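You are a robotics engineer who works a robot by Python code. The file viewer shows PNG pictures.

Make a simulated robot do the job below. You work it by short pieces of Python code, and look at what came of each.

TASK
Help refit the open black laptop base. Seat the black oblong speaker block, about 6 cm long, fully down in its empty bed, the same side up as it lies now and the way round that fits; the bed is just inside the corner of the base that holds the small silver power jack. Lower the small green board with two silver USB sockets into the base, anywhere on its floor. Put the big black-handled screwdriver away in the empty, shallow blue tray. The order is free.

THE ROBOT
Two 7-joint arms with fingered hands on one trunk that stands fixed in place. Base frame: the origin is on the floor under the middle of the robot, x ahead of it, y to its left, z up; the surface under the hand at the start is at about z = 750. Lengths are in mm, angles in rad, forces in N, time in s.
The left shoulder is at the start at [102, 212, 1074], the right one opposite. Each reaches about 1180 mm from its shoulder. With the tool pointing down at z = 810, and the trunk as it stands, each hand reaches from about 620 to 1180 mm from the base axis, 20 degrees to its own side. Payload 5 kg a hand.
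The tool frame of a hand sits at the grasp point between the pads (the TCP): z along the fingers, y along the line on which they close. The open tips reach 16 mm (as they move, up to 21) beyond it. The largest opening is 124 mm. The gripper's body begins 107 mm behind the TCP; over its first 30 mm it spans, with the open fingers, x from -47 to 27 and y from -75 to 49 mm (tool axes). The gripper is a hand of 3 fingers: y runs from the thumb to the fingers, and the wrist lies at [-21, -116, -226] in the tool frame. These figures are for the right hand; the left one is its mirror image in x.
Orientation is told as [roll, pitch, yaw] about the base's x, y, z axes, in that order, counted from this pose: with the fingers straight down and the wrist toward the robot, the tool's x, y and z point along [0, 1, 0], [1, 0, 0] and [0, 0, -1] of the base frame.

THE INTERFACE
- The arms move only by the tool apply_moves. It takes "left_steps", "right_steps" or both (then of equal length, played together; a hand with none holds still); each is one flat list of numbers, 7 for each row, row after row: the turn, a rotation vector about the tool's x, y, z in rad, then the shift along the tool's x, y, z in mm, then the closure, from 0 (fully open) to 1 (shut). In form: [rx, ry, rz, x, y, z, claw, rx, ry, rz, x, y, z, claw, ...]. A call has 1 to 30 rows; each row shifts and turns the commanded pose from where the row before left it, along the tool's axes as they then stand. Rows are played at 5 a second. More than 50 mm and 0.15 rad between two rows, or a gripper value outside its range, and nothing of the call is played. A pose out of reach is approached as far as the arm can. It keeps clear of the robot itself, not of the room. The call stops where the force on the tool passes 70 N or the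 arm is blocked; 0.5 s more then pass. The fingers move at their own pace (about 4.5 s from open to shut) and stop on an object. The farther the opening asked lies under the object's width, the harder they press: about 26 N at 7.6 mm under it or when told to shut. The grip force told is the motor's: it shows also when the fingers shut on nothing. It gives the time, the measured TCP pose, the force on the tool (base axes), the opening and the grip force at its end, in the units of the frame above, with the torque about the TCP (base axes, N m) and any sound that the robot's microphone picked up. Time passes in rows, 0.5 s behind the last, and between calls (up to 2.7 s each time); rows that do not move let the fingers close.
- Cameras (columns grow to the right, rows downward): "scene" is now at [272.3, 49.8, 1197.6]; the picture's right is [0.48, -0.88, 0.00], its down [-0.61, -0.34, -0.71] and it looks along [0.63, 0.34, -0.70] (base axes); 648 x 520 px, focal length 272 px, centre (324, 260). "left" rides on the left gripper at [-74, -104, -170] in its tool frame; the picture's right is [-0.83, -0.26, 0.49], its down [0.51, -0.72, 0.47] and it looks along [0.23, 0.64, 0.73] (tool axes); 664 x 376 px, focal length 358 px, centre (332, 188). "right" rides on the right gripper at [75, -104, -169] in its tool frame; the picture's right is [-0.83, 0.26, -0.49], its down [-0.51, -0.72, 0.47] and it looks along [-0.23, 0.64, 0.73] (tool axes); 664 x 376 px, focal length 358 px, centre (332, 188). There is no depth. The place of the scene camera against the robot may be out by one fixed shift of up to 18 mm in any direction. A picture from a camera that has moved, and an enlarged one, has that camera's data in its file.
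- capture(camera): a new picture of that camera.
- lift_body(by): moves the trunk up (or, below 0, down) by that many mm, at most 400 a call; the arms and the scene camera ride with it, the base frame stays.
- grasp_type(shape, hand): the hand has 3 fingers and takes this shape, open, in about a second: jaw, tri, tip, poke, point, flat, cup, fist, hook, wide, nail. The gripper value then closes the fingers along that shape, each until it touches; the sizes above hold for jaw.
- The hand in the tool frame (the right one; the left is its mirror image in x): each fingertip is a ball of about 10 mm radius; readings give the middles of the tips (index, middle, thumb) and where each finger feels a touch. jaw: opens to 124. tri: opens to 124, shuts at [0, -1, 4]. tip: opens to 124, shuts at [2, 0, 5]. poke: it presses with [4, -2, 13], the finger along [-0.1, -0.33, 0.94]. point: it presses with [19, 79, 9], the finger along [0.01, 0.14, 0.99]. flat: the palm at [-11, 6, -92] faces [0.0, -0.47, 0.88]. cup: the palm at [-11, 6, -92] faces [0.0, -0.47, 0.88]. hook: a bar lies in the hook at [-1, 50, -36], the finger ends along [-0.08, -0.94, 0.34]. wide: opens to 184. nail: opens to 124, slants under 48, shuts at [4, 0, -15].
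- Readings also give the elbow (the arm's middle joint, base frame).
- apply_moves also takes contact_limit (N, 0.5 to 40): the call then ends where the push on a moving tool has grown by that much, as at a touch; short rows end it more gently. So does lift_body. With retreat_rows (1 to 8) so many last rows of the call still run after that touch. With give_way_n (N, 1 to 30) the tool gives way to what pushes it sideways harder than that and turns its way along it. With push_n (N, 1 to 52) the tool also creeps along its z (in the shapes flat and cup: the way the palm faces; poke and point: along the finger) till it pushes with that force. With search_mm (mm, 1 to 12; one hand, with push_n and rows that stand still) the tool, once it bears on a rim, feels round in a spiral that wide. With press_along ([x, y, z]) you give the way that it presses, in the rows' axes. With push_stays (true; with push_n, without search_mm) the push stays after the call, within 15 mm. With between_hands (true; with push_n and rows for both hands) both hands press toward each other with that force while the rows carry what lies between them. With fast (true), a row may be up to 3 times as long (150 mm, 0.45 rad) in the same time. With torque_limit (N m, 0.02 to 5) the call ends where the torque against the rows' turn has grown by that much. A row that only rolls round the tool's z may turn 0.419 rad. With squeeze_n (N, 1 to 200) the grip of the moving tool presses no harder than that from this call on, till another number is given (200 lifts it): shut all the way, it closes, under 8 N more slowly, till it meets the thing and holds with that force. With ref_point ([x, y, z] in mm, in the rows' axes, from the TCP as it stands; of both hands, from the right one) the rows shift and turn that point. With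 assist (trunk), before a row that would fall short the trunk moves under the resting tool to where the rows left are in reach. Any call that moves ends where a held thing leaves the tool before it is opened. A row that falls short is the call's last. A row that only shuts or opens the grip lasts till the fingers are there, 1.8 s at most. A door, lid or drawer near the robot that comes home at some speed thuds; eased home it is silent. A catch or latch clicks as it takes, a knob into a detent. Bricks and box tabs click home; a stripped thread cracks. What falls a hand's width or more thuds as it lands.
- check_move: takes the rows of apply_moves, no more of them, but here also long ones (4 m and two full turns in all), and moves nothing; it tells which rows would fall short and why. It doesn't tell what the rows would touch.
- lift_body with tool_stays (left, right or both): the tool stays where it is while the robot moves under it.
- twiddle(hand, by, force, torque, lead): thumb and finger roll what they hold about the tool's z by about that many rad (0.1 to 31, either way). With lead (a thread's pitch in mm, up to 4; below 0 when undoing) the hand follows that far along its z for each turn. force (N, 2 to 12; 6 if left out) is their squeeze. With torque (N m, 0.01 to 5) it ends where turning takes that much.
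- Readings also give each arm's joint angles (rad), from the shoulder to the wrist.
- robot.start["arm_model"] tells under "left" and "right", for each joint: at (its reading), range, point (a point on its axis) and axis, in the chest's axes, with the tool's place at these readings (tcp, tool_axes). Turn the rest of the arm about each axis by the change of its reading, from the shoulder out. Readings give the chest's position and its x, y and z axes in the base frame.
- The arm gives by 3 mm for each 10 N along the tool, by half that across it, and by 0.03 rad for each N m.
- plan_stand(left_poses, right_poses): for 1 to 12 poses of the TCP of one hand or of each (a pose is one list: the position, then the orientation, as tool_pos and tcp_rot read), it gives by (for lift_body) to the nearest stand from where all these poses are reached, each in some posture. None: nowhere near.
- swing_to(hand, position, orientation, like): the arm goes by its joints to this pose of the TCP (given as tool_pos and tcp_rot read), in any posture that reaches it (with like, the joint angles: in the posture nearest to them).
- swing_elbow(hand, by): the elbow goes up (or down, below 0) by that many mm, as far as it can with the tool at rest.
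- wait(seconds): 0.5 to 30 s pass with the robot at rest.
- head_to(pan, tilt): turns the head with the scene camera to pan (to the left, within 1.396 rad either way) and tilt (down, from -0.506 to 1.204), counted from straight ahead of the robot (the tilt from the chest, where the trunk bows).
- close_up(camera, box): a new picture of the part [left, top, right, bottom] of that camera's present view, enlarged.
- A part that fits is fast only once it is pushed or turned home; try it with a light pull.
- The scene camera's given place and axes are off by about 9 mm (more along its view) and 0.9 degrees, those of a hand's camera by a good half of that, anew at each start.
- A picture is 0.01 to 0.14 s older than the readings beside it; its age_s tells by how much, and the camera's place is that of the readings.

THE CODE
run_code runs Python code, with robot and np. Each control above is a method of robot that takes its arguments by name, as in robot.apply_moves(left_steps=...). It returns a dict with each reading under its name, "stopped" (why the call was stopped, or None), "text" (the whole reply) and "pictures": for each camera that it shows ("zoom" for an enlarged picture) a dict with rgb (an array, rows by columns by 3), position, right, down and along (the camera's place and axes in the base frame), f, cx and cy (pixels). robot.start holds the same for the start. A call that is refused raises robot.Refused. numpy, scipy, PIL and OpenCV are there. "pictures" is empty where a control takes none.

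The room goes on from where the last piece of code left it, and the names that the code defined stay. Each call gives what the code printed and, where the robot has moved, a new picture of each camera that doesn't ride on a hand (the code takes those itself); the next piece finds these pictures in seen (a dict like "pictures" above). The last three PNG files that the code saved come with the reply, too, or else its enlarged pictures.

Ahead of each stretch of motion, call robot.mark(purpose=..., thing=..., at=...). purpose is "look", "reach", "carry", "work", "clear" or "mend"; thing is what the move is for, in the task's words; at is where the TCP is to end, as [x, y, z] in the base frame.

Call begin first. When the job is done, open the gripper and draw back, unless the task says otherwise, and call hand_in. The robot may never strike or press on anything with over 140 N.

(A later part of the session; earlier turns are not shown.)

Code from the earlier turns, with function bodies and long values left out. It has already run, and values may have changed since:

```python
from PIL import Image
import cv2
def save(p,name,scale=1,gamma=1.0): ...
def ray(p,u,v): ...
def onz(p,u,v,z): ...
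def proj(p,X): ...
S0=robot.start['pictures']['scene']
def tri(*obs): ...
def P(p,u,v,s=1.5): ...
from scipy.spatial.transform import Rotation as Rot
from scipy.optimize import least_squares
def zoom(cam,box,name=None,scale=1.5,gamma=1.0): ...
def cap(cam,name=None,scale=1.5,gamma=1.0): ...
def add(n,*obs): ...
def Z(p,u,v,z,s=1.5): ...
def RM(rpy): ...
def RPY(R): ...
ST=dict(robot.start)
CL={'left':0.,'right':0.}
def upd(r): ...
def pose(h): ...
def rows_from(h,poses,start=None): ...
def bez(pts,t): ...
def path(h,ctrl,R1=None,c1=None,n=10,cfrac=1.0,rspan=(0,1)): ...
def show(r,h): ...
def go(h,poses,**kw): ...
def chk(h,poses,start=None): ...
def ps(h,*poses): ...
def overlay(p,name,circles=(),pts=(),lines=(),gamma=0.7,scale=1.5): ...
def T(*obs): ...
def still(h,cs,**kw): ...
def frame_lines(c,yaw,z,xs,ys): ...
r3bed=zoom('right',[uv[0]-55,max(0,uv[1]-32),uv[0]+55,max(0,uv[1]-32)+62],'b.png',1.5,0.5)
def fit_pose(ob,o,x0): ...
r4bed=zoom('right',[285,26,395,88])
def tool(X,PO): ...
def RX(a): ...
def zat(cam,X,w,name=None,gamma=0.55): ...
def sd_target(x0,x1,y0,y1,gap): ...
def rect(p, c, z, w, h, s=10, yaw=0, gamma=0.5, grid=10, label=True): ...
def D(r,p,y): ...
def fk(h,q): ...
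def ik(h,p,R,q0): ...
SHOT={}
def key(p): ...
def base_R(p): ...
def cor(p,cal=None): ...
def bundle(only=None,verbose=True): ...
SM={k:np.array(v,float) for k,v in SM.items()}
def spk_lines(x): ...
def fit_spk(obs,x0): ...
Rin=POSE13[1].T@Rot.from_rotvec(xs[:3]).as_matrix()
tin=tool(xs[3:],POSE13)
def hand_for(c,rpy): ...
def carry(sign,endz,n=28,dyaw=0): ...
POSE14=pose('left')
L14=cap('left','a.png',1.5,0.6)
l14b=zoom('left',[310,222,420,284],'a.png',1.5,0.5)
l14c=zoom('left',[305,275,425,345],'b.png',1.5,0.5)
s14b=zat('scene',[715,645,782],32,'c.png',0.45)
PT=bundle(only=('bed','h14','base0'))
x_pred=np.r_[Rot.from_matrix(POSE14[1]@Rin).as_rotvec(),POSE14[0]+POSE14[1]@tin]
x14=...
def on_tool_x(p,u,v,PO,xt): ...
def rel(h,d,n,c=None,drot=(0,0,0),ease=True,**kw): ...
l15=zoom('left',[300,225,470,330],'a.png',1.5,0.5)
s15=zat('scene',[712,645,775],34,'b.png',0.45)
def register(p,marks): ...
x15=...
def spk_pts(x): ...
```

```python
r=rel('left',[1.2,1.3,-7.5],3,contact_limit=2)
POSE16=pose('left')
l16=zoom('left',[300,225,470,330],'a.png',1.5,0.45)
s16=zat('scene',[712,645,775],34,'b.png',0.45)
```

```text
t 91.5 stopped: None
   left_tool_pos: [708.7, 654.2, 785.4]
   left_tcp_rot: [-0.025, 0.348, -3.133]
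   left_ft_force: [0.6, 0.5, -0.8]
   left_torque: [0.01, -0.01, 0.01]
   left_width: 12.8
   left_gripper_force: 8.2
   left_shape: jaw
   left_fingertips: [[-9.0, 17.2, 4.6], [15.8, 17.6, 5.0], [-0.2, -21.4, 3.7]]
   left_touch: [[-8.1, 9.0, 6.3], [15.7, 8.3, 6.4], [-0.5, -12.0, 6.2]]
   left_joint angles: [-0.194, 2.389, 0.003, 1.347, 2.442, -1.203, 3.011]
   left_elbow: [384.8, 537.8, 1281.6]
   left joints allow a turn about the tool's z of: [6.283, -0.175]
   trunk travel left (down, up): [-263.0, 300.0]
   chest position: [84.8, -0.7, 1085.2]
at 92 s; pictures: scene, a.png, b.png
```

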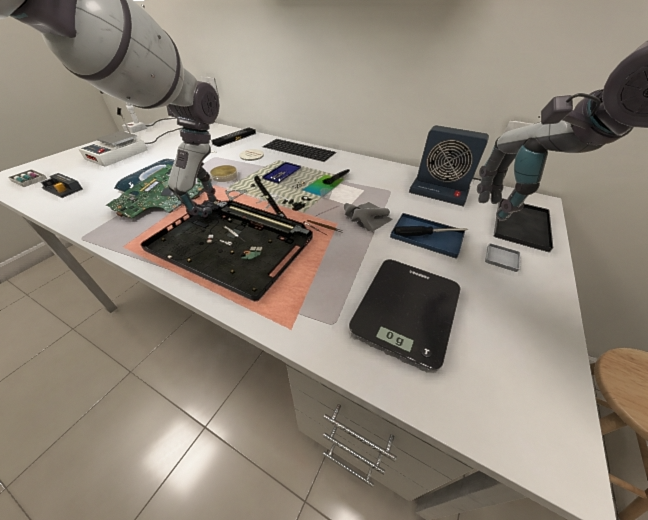

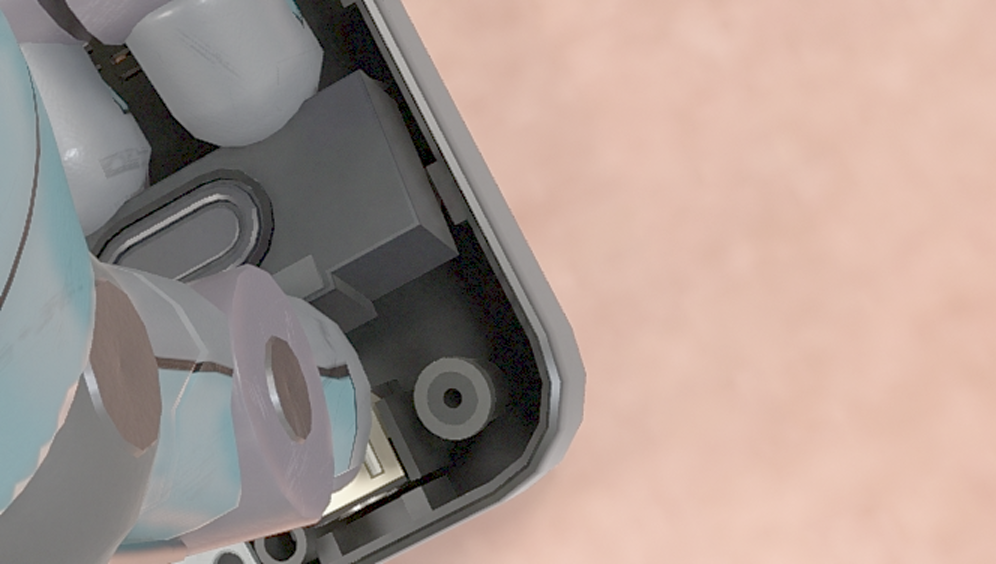

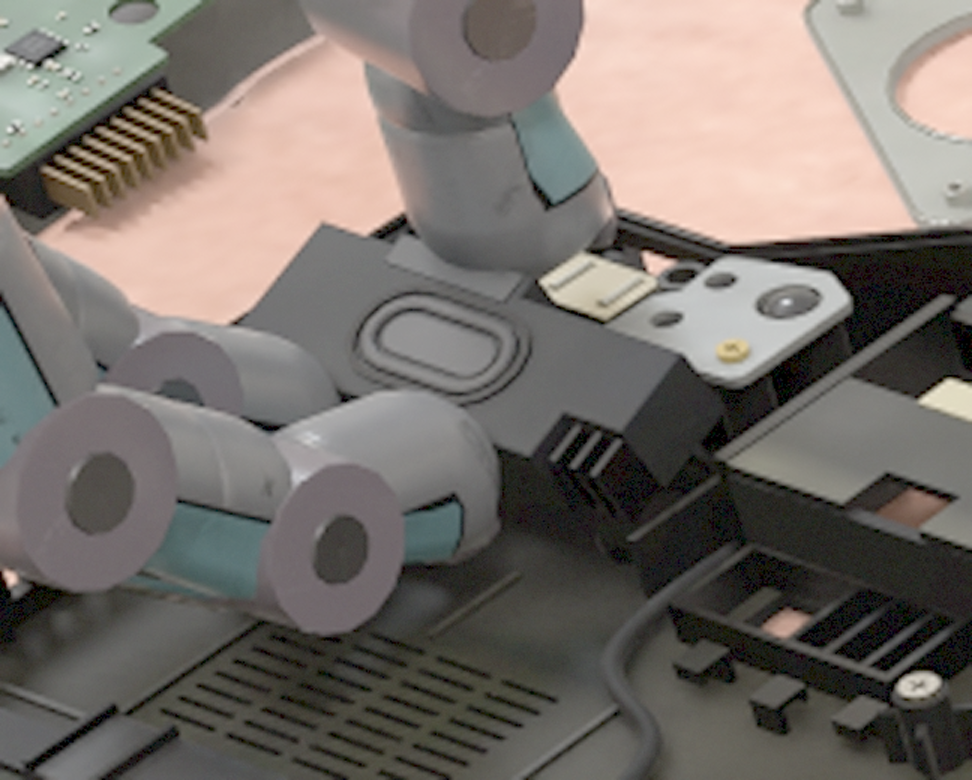

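```python
register(l16,dict(boss=(453,398),ring=(280,542),tab1=(425,168),tab2=(454,226)))
register(s16,dict(screw=(733,348),h2=(720,280),h1=(667,318),big=(788,301),r1=(520,574),r2=(430,634),ribRt=(633,540),box=(669,604),ring=(681,275)))
x16=fit_spk([('spk0',l16,360,70),('spk1',l16,420,224),('spk2',l16,459,254),('spk6',l16,396,101),('spk7t',l16,335,288),('spk7',l16,377,316),('spk1',s16,324,223),('spk3',s16,684,353),('spk4',s16,724,409),('n1',s16,622,434),('spk5',s16,529,456),('spk8t',s16,538,278),('n1b',s16,662,489)],x15+np.r_[0,0,0,2,1,-7.5])
print(spk_pts(x16))
```

```text
left [ 0.    -0.001 -0.001 -0.503 -1.269 -0.858] 2.6
scene [-0.     0.     0.    -0.014  0.115 -0.117] 0.7
spk [713.3  648.82 779.71] rpy [  1.  -19.6   0.5] [[-0.0, 0.0], [-0.1, -0.0], [-0.3, -0.2], [0.1, 0.1], [0.3, 0.3], [0.0, 0.1], [-0.2, -0.1], [-0.0, 0.1], [-0.0, 0.0], [-0.1, -0.1], [-0.0, 0.2], [0.0, 0.1], [0.0, -0.2]]
{'spk0': array([702.2, 677.2, 776.3]), 'spk1': array([721.2, 677.4, 783.1]), 'spk2': array([724.6, 677.6, 773.6]), 'spk6': array([705.6, 677.4, 766.8]), 'spk3': array([721.6, 620.4, 782.1]), 'spk4': array([725. , 620.6, 772.5]), 'spk5': array([703.2, 628.9, 775.7]), 'spk7': array([727. , 666.4, 774.2]), 'spk8': array([727.4, 645.4, 773.9]), 'spk7t': array([723.6, 666.2, 783.8]), 'spk8t': array([724. , 645.2, 783.4]), 'n1': array([709.9, 620.3, 777.9]), 'n1b': array([713.3, 620.5, 768.4]), 'spk5b': array([706.6, 629.1, 766.2])}
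at 92 s; pictures: none, as the robot has not moved
```

```python
r=rel('left',[-1.0,0.2,-5.0],5,ease=False,contact_limit=2)
POSE17=pose('left')
l17=zoom('left',[300,225,470,330],'a.png',1.5,0.45)
s17=zat('scene',[712,645,775],34,'b.png',0.45)
```

```text
t 93.0 stopped: None
   left_tool_pos: [706.7, 655.1, 780.6]
   left_tcp_rot: [-0.025, 0.348, -3.133]
   left_ft_force: [-0.2, 0.3, 0.0]
   left_torque: [0.01, 0.01, -0.02]
   left_width: 12.8
   left_gripper_force: 7.9
   left_shape: jaw
   left_fingertips: [[-9.2, 16.0, 4.9], [15.8, 17.6, 5.0], [-0.2, -21.4, 3.7]]
   left_touch: [[-8.9, 8.3, 7.7], [16.1, 8.9, 6.2], [0.8, -13.1, 6.7]]
   left_joint angles: [-0.195, 2.386, 0.003, 1.353, 2.438, -1.194, 3.014]
   left_elbow: [384.4, 539.8, 1279.8]
   left joints allow a turn about the tool's z of: [6.283, -0.175]
   trunk travel left (down, up): [-263.0, 300.0]
   chest position: [84.8, -0.7, 1085.2]
at 93 s; pictures: scene, a.png, b.png
```

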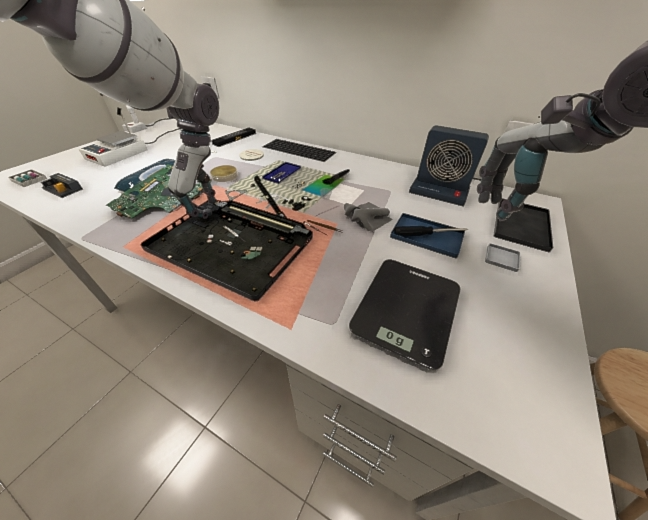

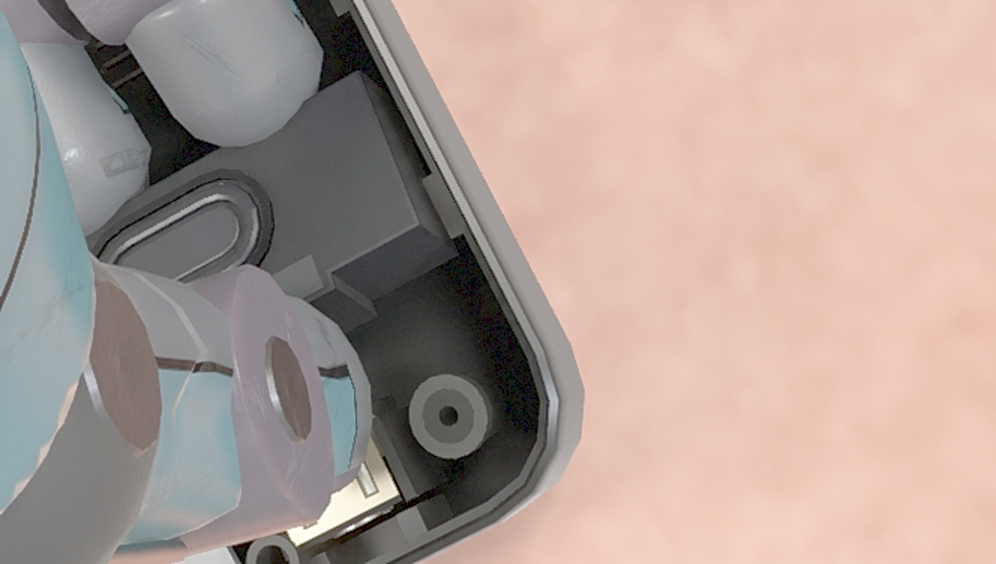

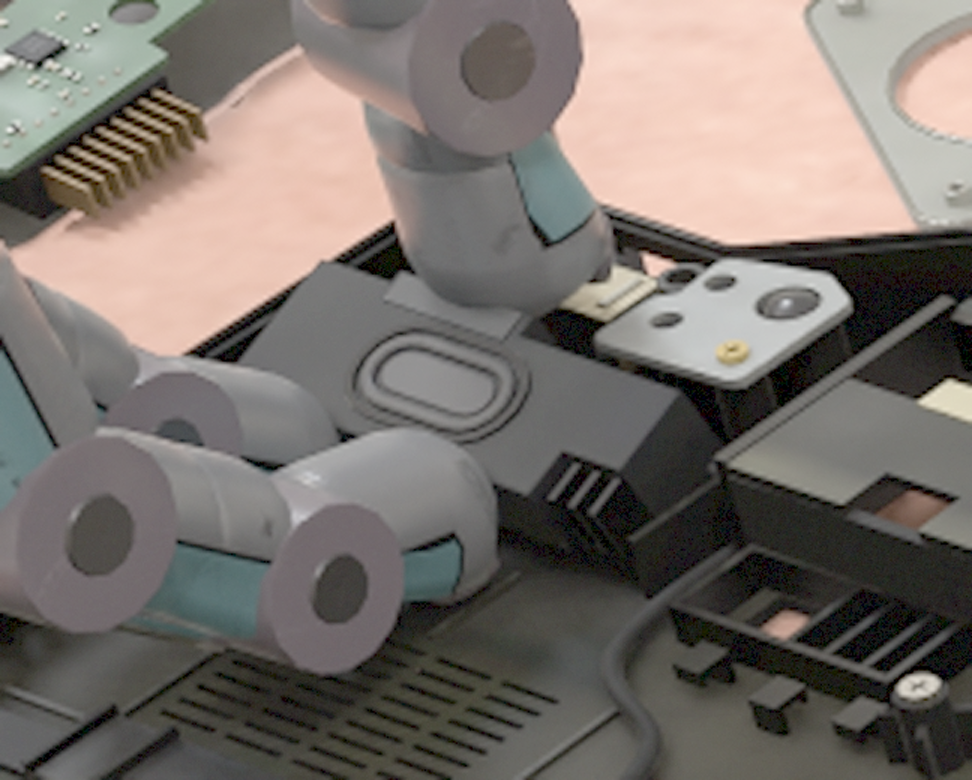

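```python
register(l17,dict(boss=(448,416),ring=(272,560),tab1=(421,180),tab2=(451,239)))
register(s17,dict(screw=(732,349),h2=(720,282),h1=(666,319),big=(788,302),r1=(520,575),ribRt=(633,541),box=(668,605),ring=(681,276)))
x17=fit_spk([('spk0',l17,360,70),('spk1',l17,420,224),('spk2',l17,458,254),('spk6',l17,396,101),('spk7t',l17,335,288),('spk7',l17,377,316),('spk1',s17,322,260),('spk3',s17,683,392),('spk4',s17,722,447),('n1',s17,620,473),('spk5',s17,528,496),('spk8t',s17,535,316)],x16+np.r_[0,0,0,-1,0,-5])
print(spk_pts(x17))
```

```text
left [-0.001 -0.    -0.004  0.691 -1.203 -2.523] 3.1
scene [-0.     0.     0.001  0.012  0.093 -0.112] 0.6
spk [711.7  648.94 775.5 ] rpy [  1.1 -20.1   0.4] [[0.0, -0.0], [-0.1, -0.1], [-0.2, -0.2], [0.1, 0.1], [0.2, 0.2], [-0.0, 0.0], [-0.1, -0.1], [-0.2, 0.1], [0.0, -0.1], [-0.0, -0.1], [0.0, 0.1], [0.2, 0.1]]
{'spk0': array([700.6, 677.4, 772.1]), 'spk1': array([719.6, 677.5, 779.1]), 'spk2': array([723. , 677.7, 769.6]), 'spk6': array([704.1, 677.6, 762.6]), 'spk3': array([720. , 620.5, 777.9]), 'spk4': array([723.4, 620.7, 768.4]), 'spk5': array([701.6, 629.1, 771.4]), 'spk7': array([725.4, 666.5, 770.2]), 'spk8': array([725.8, 645.5, 769.8]), 'spk7t': array([722. , 666.3, 779.7]), 'spk8t': array([722.4, 645.3, 779.3]), 'n1': array([708.3, 620.4, 773.6]), 'n1b': array([711.8, 620.6, 764.1]), 'spk5b': array([705.1, 629.3, 761.9])}
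at 93 s; pictures: none, as the robot has not moved
```

```python
r=still('left',[1-22/124]*3)
l18=zoom('left',[300,225,470,330],'a.png',1.5,0.45)
s18=zat('scene',[712,645,775],34,'b.png',0.45)
```

```text
t 94.6 stopped: None
   left_tool_pos: [706.7, 655.0, 780.8]
   left_tcp_rot: [-0.025, 0.348, -3.133]
   left_ft_force: [-0.1, -0.6, -0.7]
   left_mean force: [0.19, 0.1, 0.21]
   left_torque: [0.0, 0.01, -0.05]
   left_width: 23.0
   left_gripper_force: 0.2
   left_shape: jaw
   left_fingertips: [[-9.3, 21.9, 4.6], [16.0, 21.2, 5.0], [0.2, -23.0, 4.2]]
   left_joint angles: [-0.195, 2.386, 0.003, 1.353, 2.438, -1.194, 3.014]
   left_elbow: [384.4, 539.8, 1279.8]
   left joints allow a turn about the tool's z of: [6.283, -0.175]
   trunk travel left (down, up): [-263.0, 300.0]
   chest position: [84.7, -0.7, 1085.2]
at 95 s; pictures: scene, a.png, b.png
```

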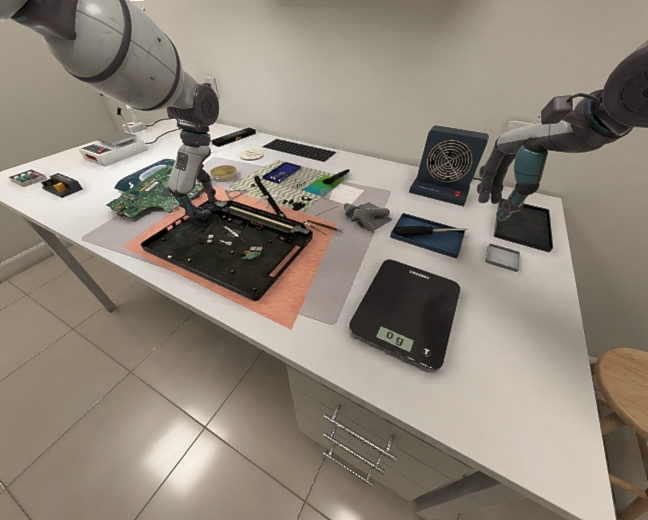

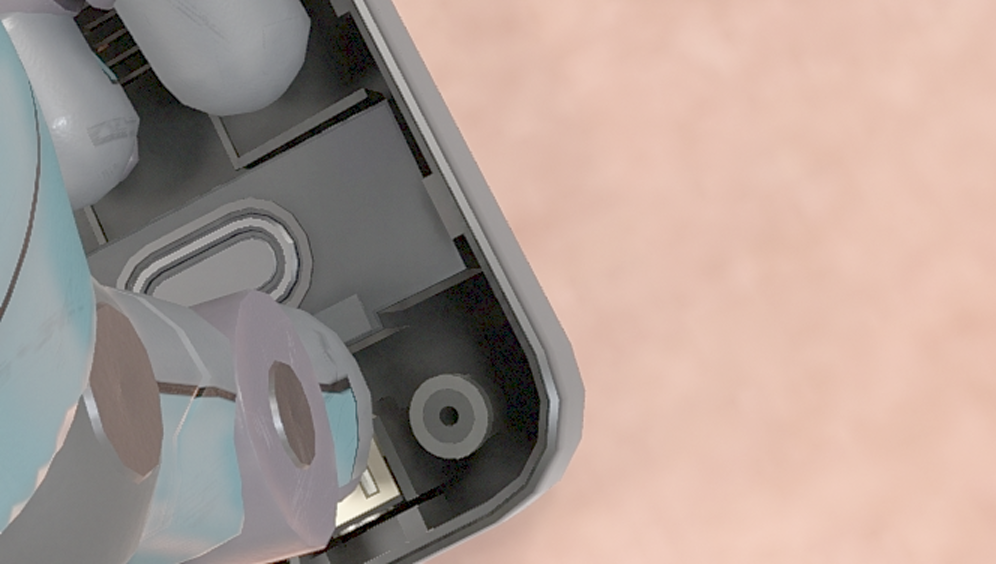

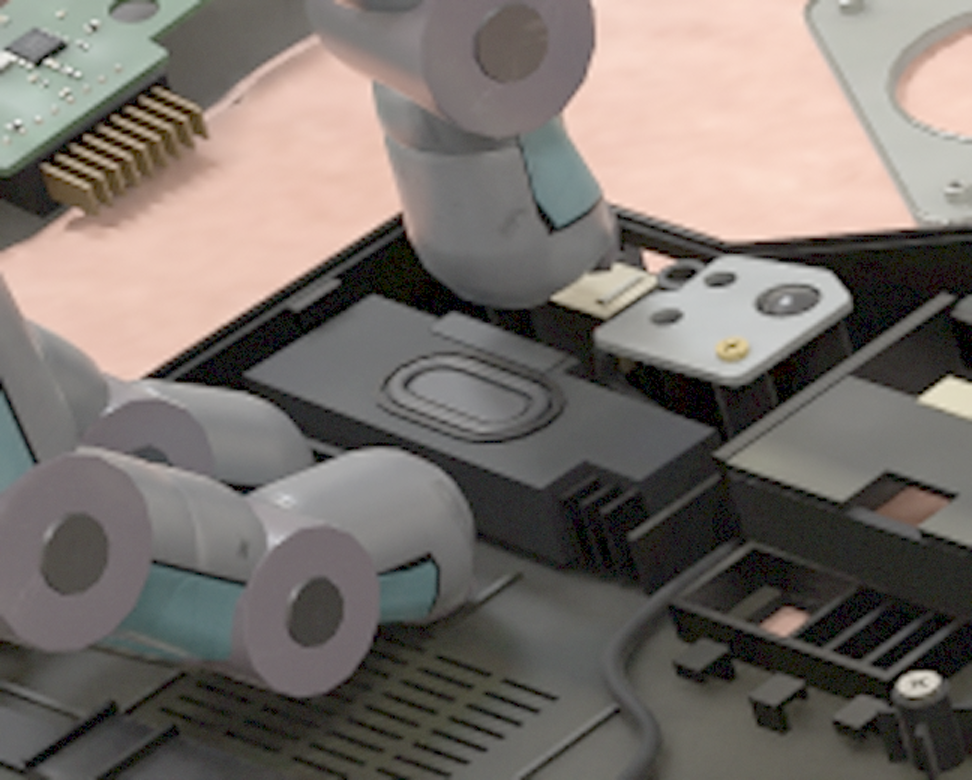

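```python
register(l18,dict(boss=(448,416),tab1=(421,180),tab2=(451,239),ribLt1=(365,91)))
register(s18,dict(screw=(732,346),h2=(720,279),h1=(666,316),big=(787,299),r1=(521,575),ribRt=(634,540),box=(669,603),ring=(680,273)))
x18=fit_spk([('spk0',l18,385,99),('spk1',l18,467,268),('spk7t',l18,385,329),('spk0',s18,243,373),('spk1',s18,373,295),('spk3',s18,716,430),('n1',s18,637,484),('spk5',s18,543,490),('spk8t',s18,579,362),('spk7t',s18,451,311)],np.r_[0,0,0,715,649,770.5])
print(spk_pts(x18)); print('pad top',PT['bed_padL'])
overlay(s18,'a.png',lines=spk_lines(x18),gamma=0.45)
Image.fromarray(np.vstack([rect(l18,(718,650),770.6,80,50,gamma=0.45),rect(s18,(718,650),770.6,80,50,gamma=0.45)])).save('b.png')
```

```text
left [ 0.     0.    -0.001  1.05  -0.687 -0.841] 1.2
scene [-0.001  0.     0.001 -0.085  0.032 -0.043] 1.0
spk [715.57 649.79 770.39] rpy [ 0.8 -0.1 -1.1] [[0.2, -0.1], [-0.2, -0.1], [0.0, 0.2], [-0.1, 0.1], [-0.2, -0.0], [0.0, 0.2], [0.3, -0.2], [-0.4, 0.0], [0.2, -0.2], [0.3, 0.1]]
{'spk0': array([704.7, 678.5, 770.8]), 'spk1': array([724.9, 678.1, 770.8]), 'spk2': array([724.9, 678.3, 760.7]), 'spk6': array([704.7, 678.6, 760.7]), 'spk3': array([723.4, 621.1, 770. ]), 'spk4': array([723.5, 621.3, 759.9]), 'spk5': array([704.2, 630.2, 770.1]), 'spk7': array([727.1, 667. , 760.6]), 'spk8': array([726.8, 646. , 760.3]), 'spk7t': array([727.1, 666.9, 770.7]), 'spk8t': array([726.8, 645.9, 770.4]), 'n1': array([711. , 621.4, 770. ]), 'n1b': array([711.1, 621.5, 759.9]), 'spk5b': array([704.2, 630.3, 760. ])}
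pad top [714.288 668.624 760.646]
at 95 s; pictures: a.png, b.png
```

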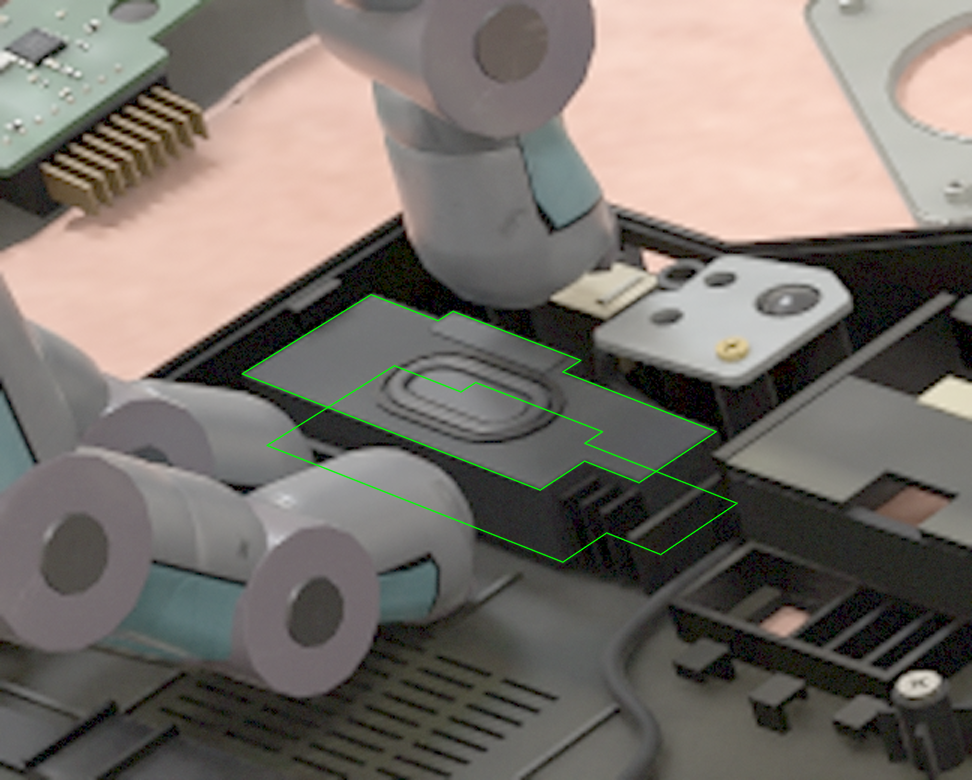

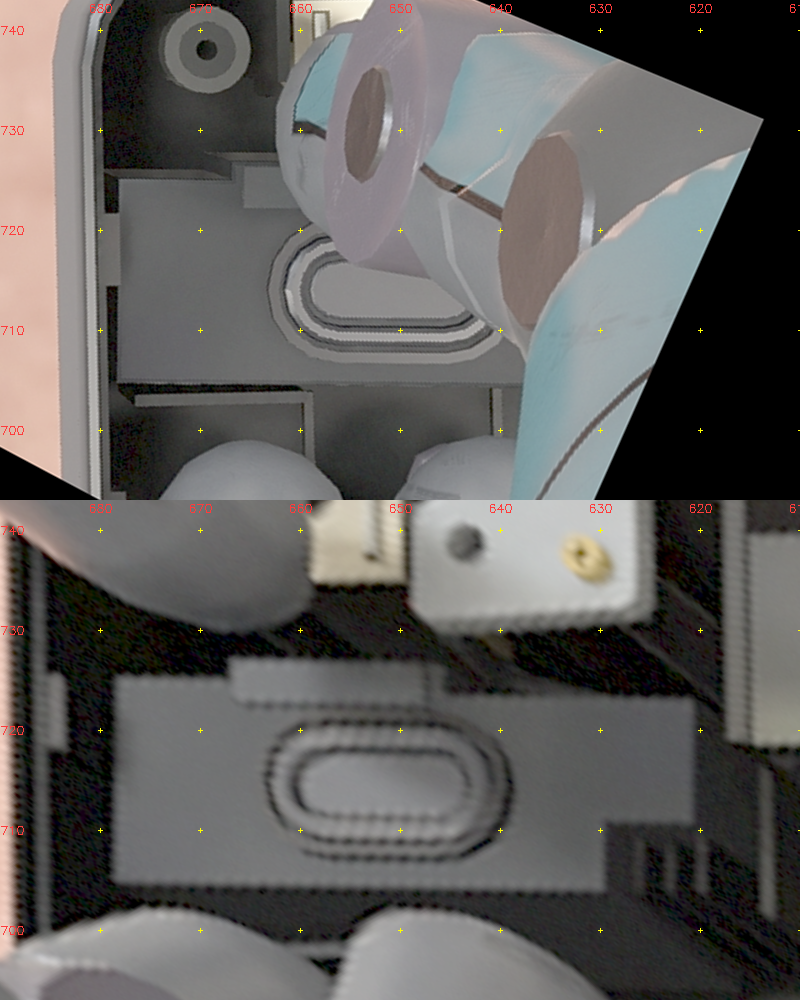

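```python
p,R=pose('left')
robot.mark(purpose='work',thing='black oblong speaker block',at=[float(v) for v in p+[23,-2.5,11]])
pp=path('left',[p+[-1,0,21],p+[10,-1.5,24],p+[23,-2.5,17]],R,None,n=6); chk('left',pp)
r=go('left',pp)
r=rel('left',[0,0,-11],7,ease=False,contact_limit=5)
POSE19=pose('left')
l19=zoom('left',[280,190,470,310],'a.png',1.5,0.45)
s19=zat('scene',[712,645,775],34,'b.png',0.45)
```

```text
every row is in reach
left fingertips at the last pose, as now bent (base frame): [[712.0, 661.0, 786.0], [713.0, 636.0, 786.0], [753.0, 652.0, 802.0]]
t 96.3 stopped: None
   left_tool_pos: [730.1, 651.6, 798.5]
   left_tcp_rot: [-0.025, 0.348, -3.133]
   left_ft_force: [0.5, -0.7, -0.2]
   left_torque: [0.03, -0.02, 0.02]
   left_width: 22.6
   left_gripper_force: 0.0
   left_shape: jaw
   left_fingertips: [[-9.3, 21.9, 4.6], [16.0, 21.2, 5.0], [-0.4, -22.8, 3.9]]
   left_joint angles: [-0.223, 2.396, 0.058, 1.286, 2.438, -1.255, 3.011]
   left_elbow: [397.3, 534.0, 1273.3]
   left joints allow a turn about the tool's z of: [6.283, -0.175]
   trunk travel left (down, up): [-263.0, 300.0]
   chest position: [84.6, -0.4, 1085.5]
t 98.3 stopped: stopped in row 7 (left hand): the force on the tool changed by as much as was asked; the commanded pose now lies on the row's line, as far along as the tool got
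   left_tool_pos: [728.8, 651.9, 792.4]
   left_tcp_rot: [-0.027, 0.349, -3.135]
   left_ft_force: [-0.1, 0.5, 1.6]
   left_torque: [0.02, 0.01, -0.01]
   left_width: 20.0
   left_gripper_force: 0.1
   left_shape: jaw
   left_fingertips: [[-8.0, 18.1, 5.2], [16.0, 21.2, 5.0], [-0.4, -22.8, 3.9]]
   left_touch: [[-12.9, 19.7, 16.5], -, -]
   left_joint angles: [-0.234, 2.395, 0.061, 1.285, 2.435, -1.246, 3.012]
   left_elbow: [393.6, 536.5, 1274.8]
   left joints allow a turn about the tool's z of: [6.283, -0.175]
   trunk travel left (down, up): [-264.0, 300.0]
   chest position: [84.4, -0.9, 1085.5]
   stopped in row 7 (left hand): the force on the tool changed by as much as was asked; the commanded pose now lies on the row's line, as far along as the tool got
at 98 s; pictures: scene, a.png, b.png
```

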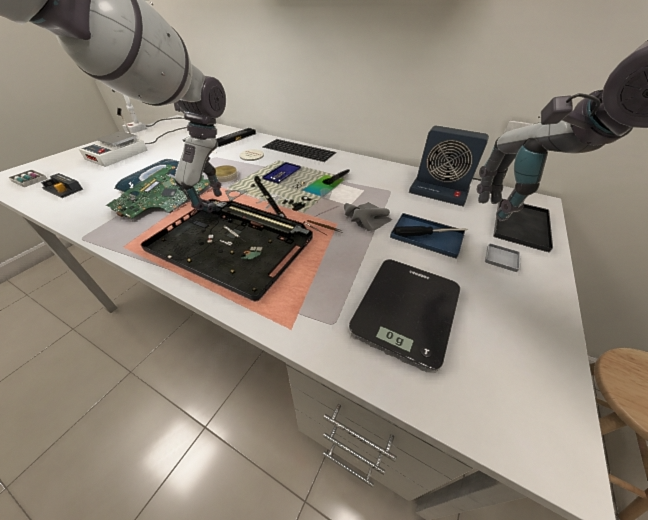

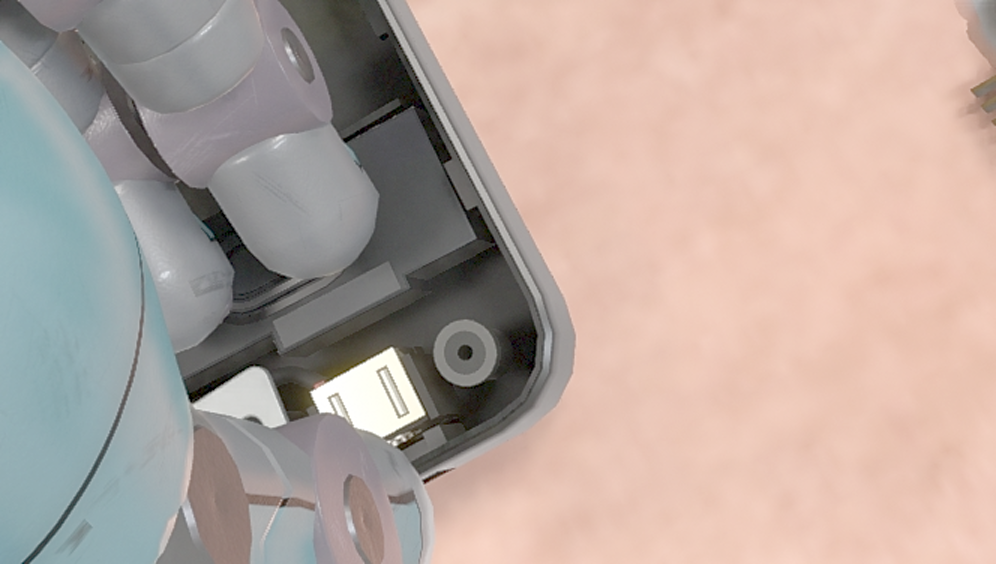

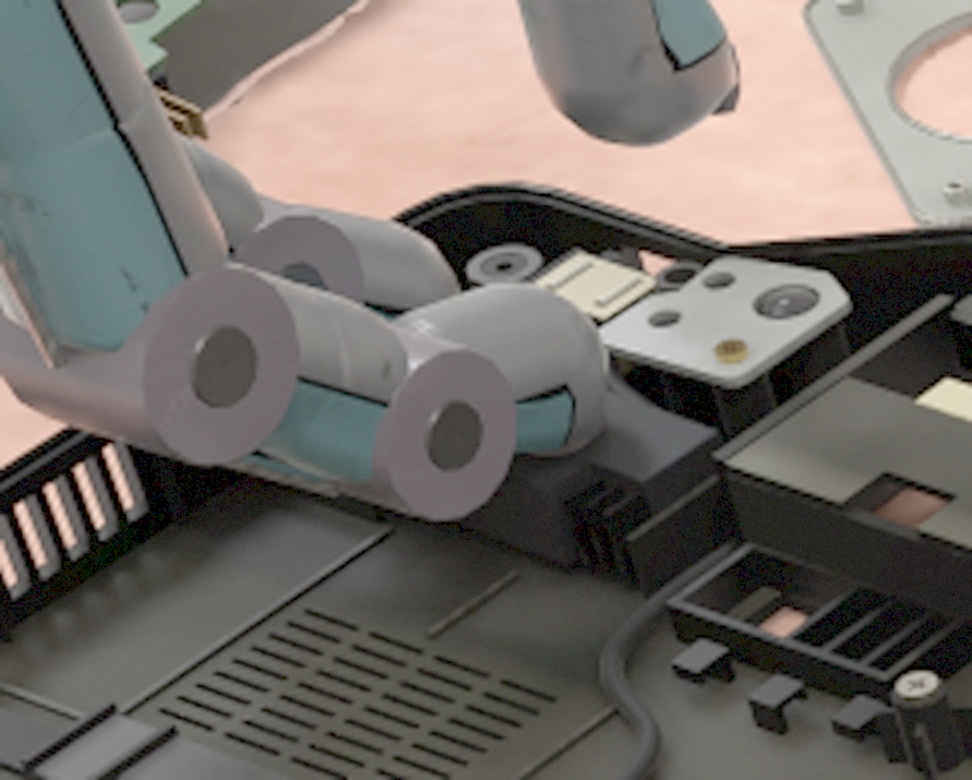

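```python
p,R=pose('left')
robot.mark(purpose='clear',thing='black oblong speaker block',at=[690,590,910])
pp=path('left',[p+[0,0,80],(690,590,910)],D(0,15,168),None,n=12,rspan=(0.15,1))
pp=[(q,Q,CL['left'] if i<2 else CL['left']-(CL['left']-0.4)*(i-1)/10) for i,(q,Q,c) in enumerate(pp)]
chk('left',pp)
r=go('left',pp)
l20=zat('left',[716,649,768],125,'a.png',0.45)
s20=zat('scene',[712,645,768],34,'b.png',0.45)
s21=zoom('scene',[100,130,480,380],'c.png',1.5,0.75)
```

```text
every row is in reach
left fingertips at the last pose, as now bent (base frame): [[677.0, 602.0, 899.0], [670.0, 579.0, 899.0], [713.0, 586.0, 911.0]]
t 101.1 stopped: None
   left_tool_pos: [691.1, 591.3, 909.0]
   left_tcp_rot: [0.002, 0.264, 2.933]
   left_ft_force: [0.3, -0.5, -0.4]
   left_torque: [0.01, -0.02, 0.02]
   left_width: 69.6
   left_gripper_force: 0.1
   left_shape: jaw
   left_fingertips: [[-8.1, 45.6, 5.2], [15.8, 45.9, 4.6], [1.5, -47.4, 3.5]]
   left_joint angles: [0.017, 2.409, 0.073, 1.471, 2.33, -1.443, 2.946]
   left_elbow: [339.9, 528.3, 1346.6]
   left joints allow a turn about the tool's z of: [6.283, -0.349]
   trunk travel left (down, up): [-264.0, 300.0]
   chest position: [86.9, 0.8, 1087.9]
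at 101 s; pictures: scene, a.png, b.png, c.png
```

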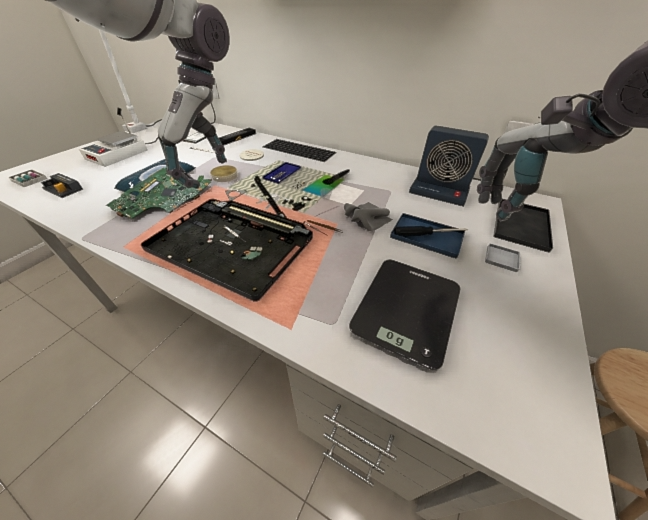

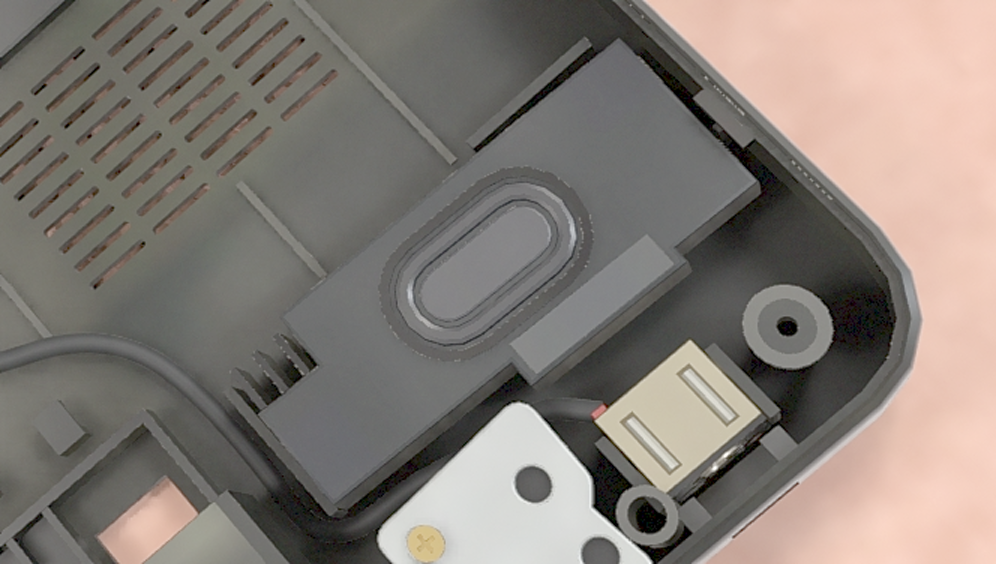

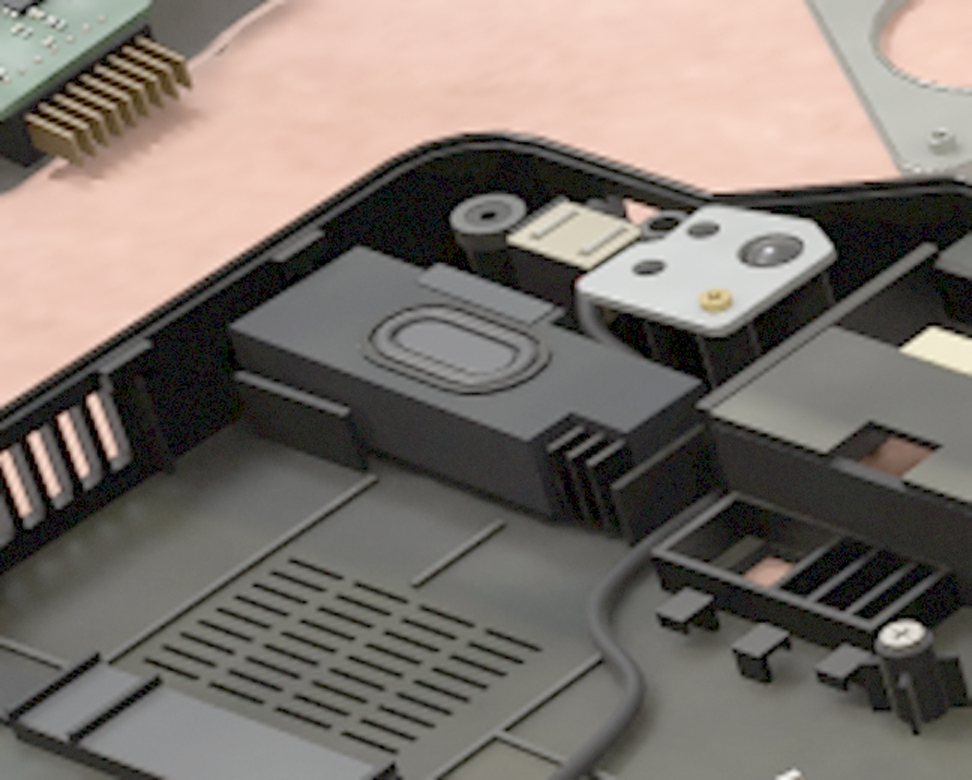

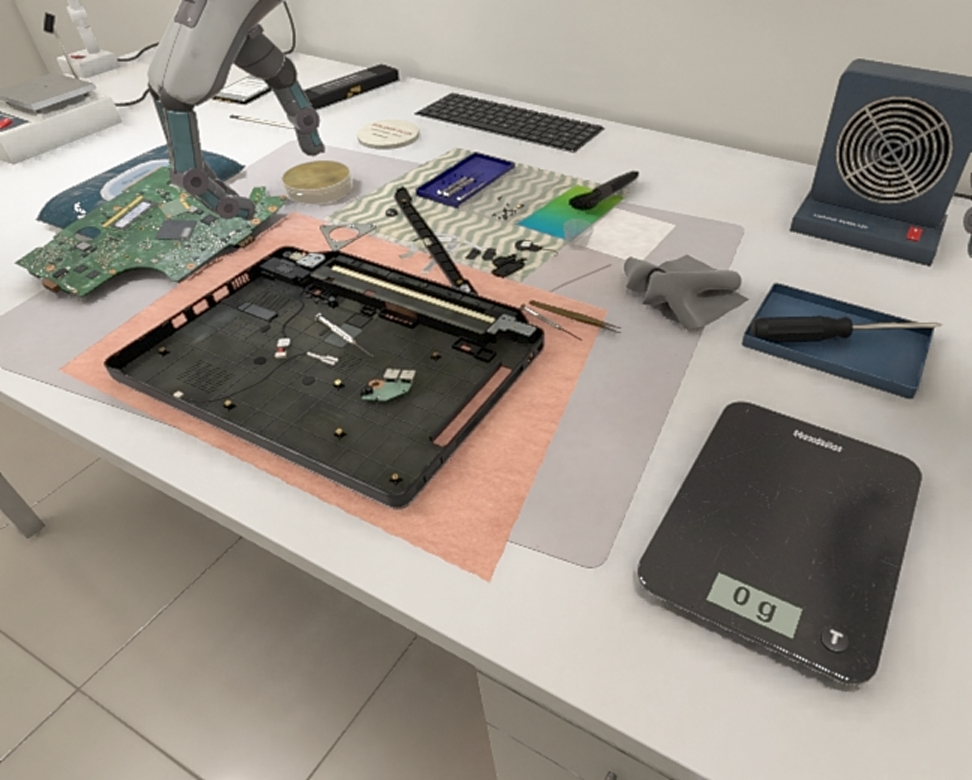

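```python
register(l20,dict(boss=(787,326),jack=(691,339),ring=(646,516),h1=(533,484),screw=(425,543),ribLt1=(586,40),r2=(240,184)))
register(s20,dict(screw=(715,296),h2=(703,229),h1=(648,266),big=(770,249),r1=(503,523),r2=(413,584),ribRt=(617,489),box=(652,553),boss=(488,215)))
x20=fit_spk([('spk0',l20,619,37),('spk1',l20,757,182),('spk3',l20,332,503),('n1',l20,257,415),('spk5',l20,282,318),('spk0',s20,227,325),('spk1',s20,358,245),('spk3',s20,700,381),('n1',s20,622,435),('spk5',s20,527,441)],x18)
S_end=cap('scene')
d=np.abs(cv2.GaussianBlur(S_end['rgb'].astype(np.float32),(3,3),0)-cv2.GaussianBlur(S0['rgb'].astype(np.float32),(3,3),0)).max(2)
Image.fromarray(cv2.resize(np.clip(d*3,0,255).astype(np.uint8),None,fx=1.5,fy=1.5)).save('a.png')
zoom('right',[150,105,370,300],'b.png',1.5,0.65)
zat('scene',[622,428,762],50,'c.png',0.55)
```

```text
left [ 0.002  0.     0.     0.235 -0.495 -1.54 ] 2.0
scene [-0.     0.     0.001 -0.024  0.092 -0.069] 0.8
spk [715.48 649.11 770.58] rpy [ 0.7 -0.8 -1.3] [[0.1, 0.1], [-0.4, -0.2], [0.2, 0.1], [0.4, -0.3], [-0.2, -0.5], [0.3, 0.0], [0.0, -0.1], [0.2, 0.1], [0.3, -0.2], [-0.2, 0.0]]
at 101 s; pictures: a.png, b.png, c.png
```

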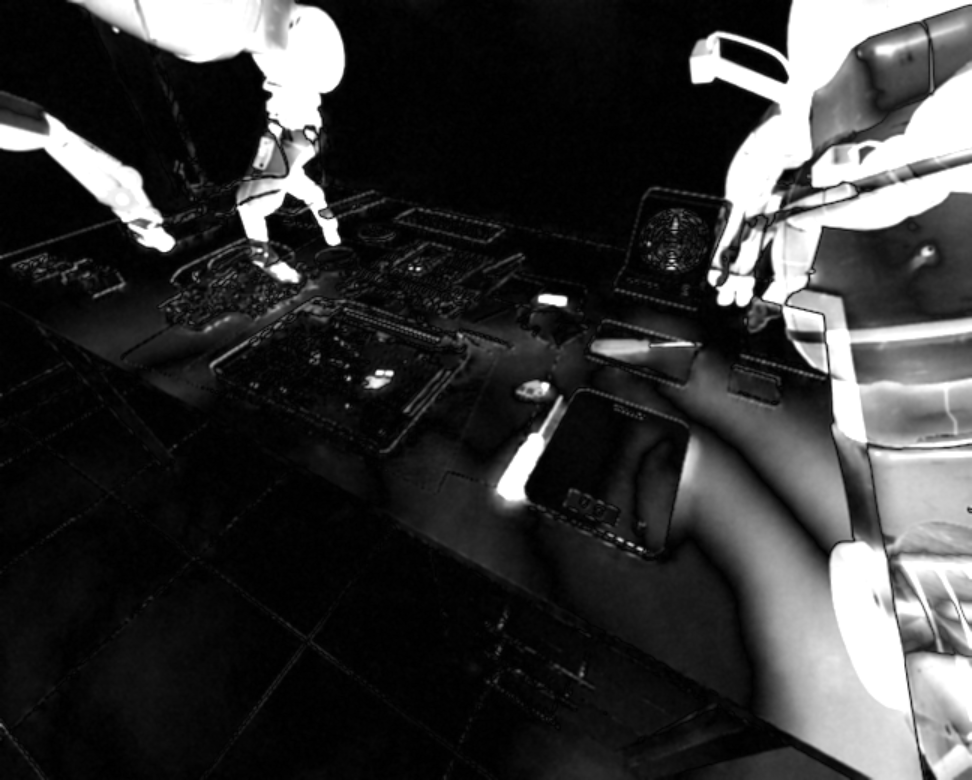

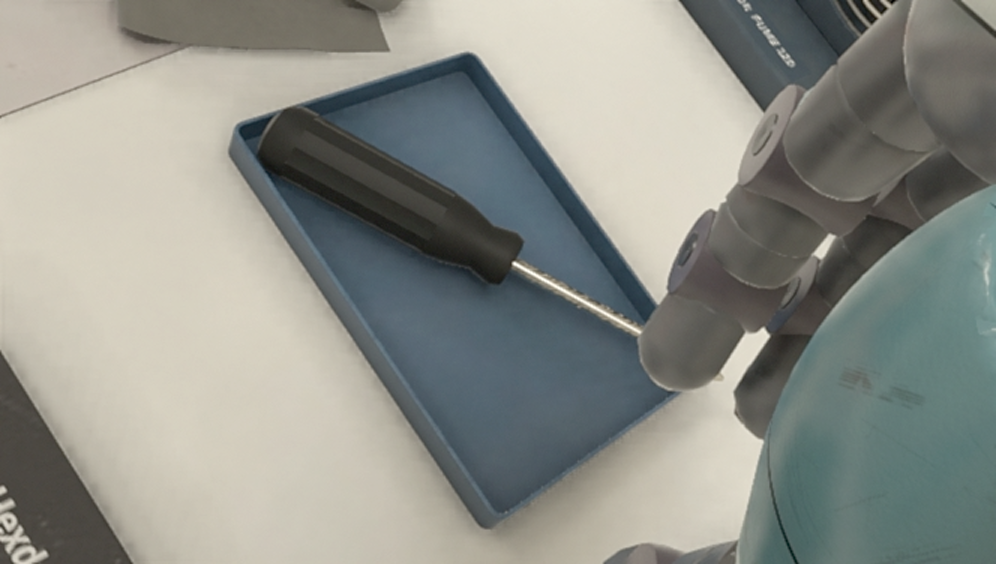

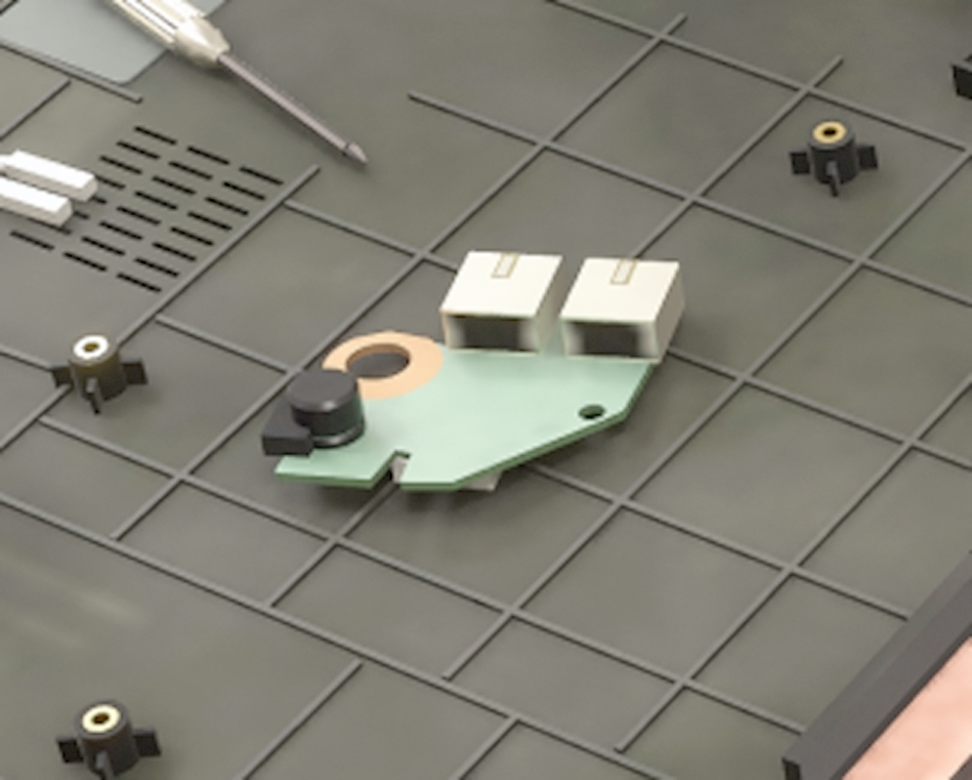

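Request:
hand_in()

```text
Handed in.
```

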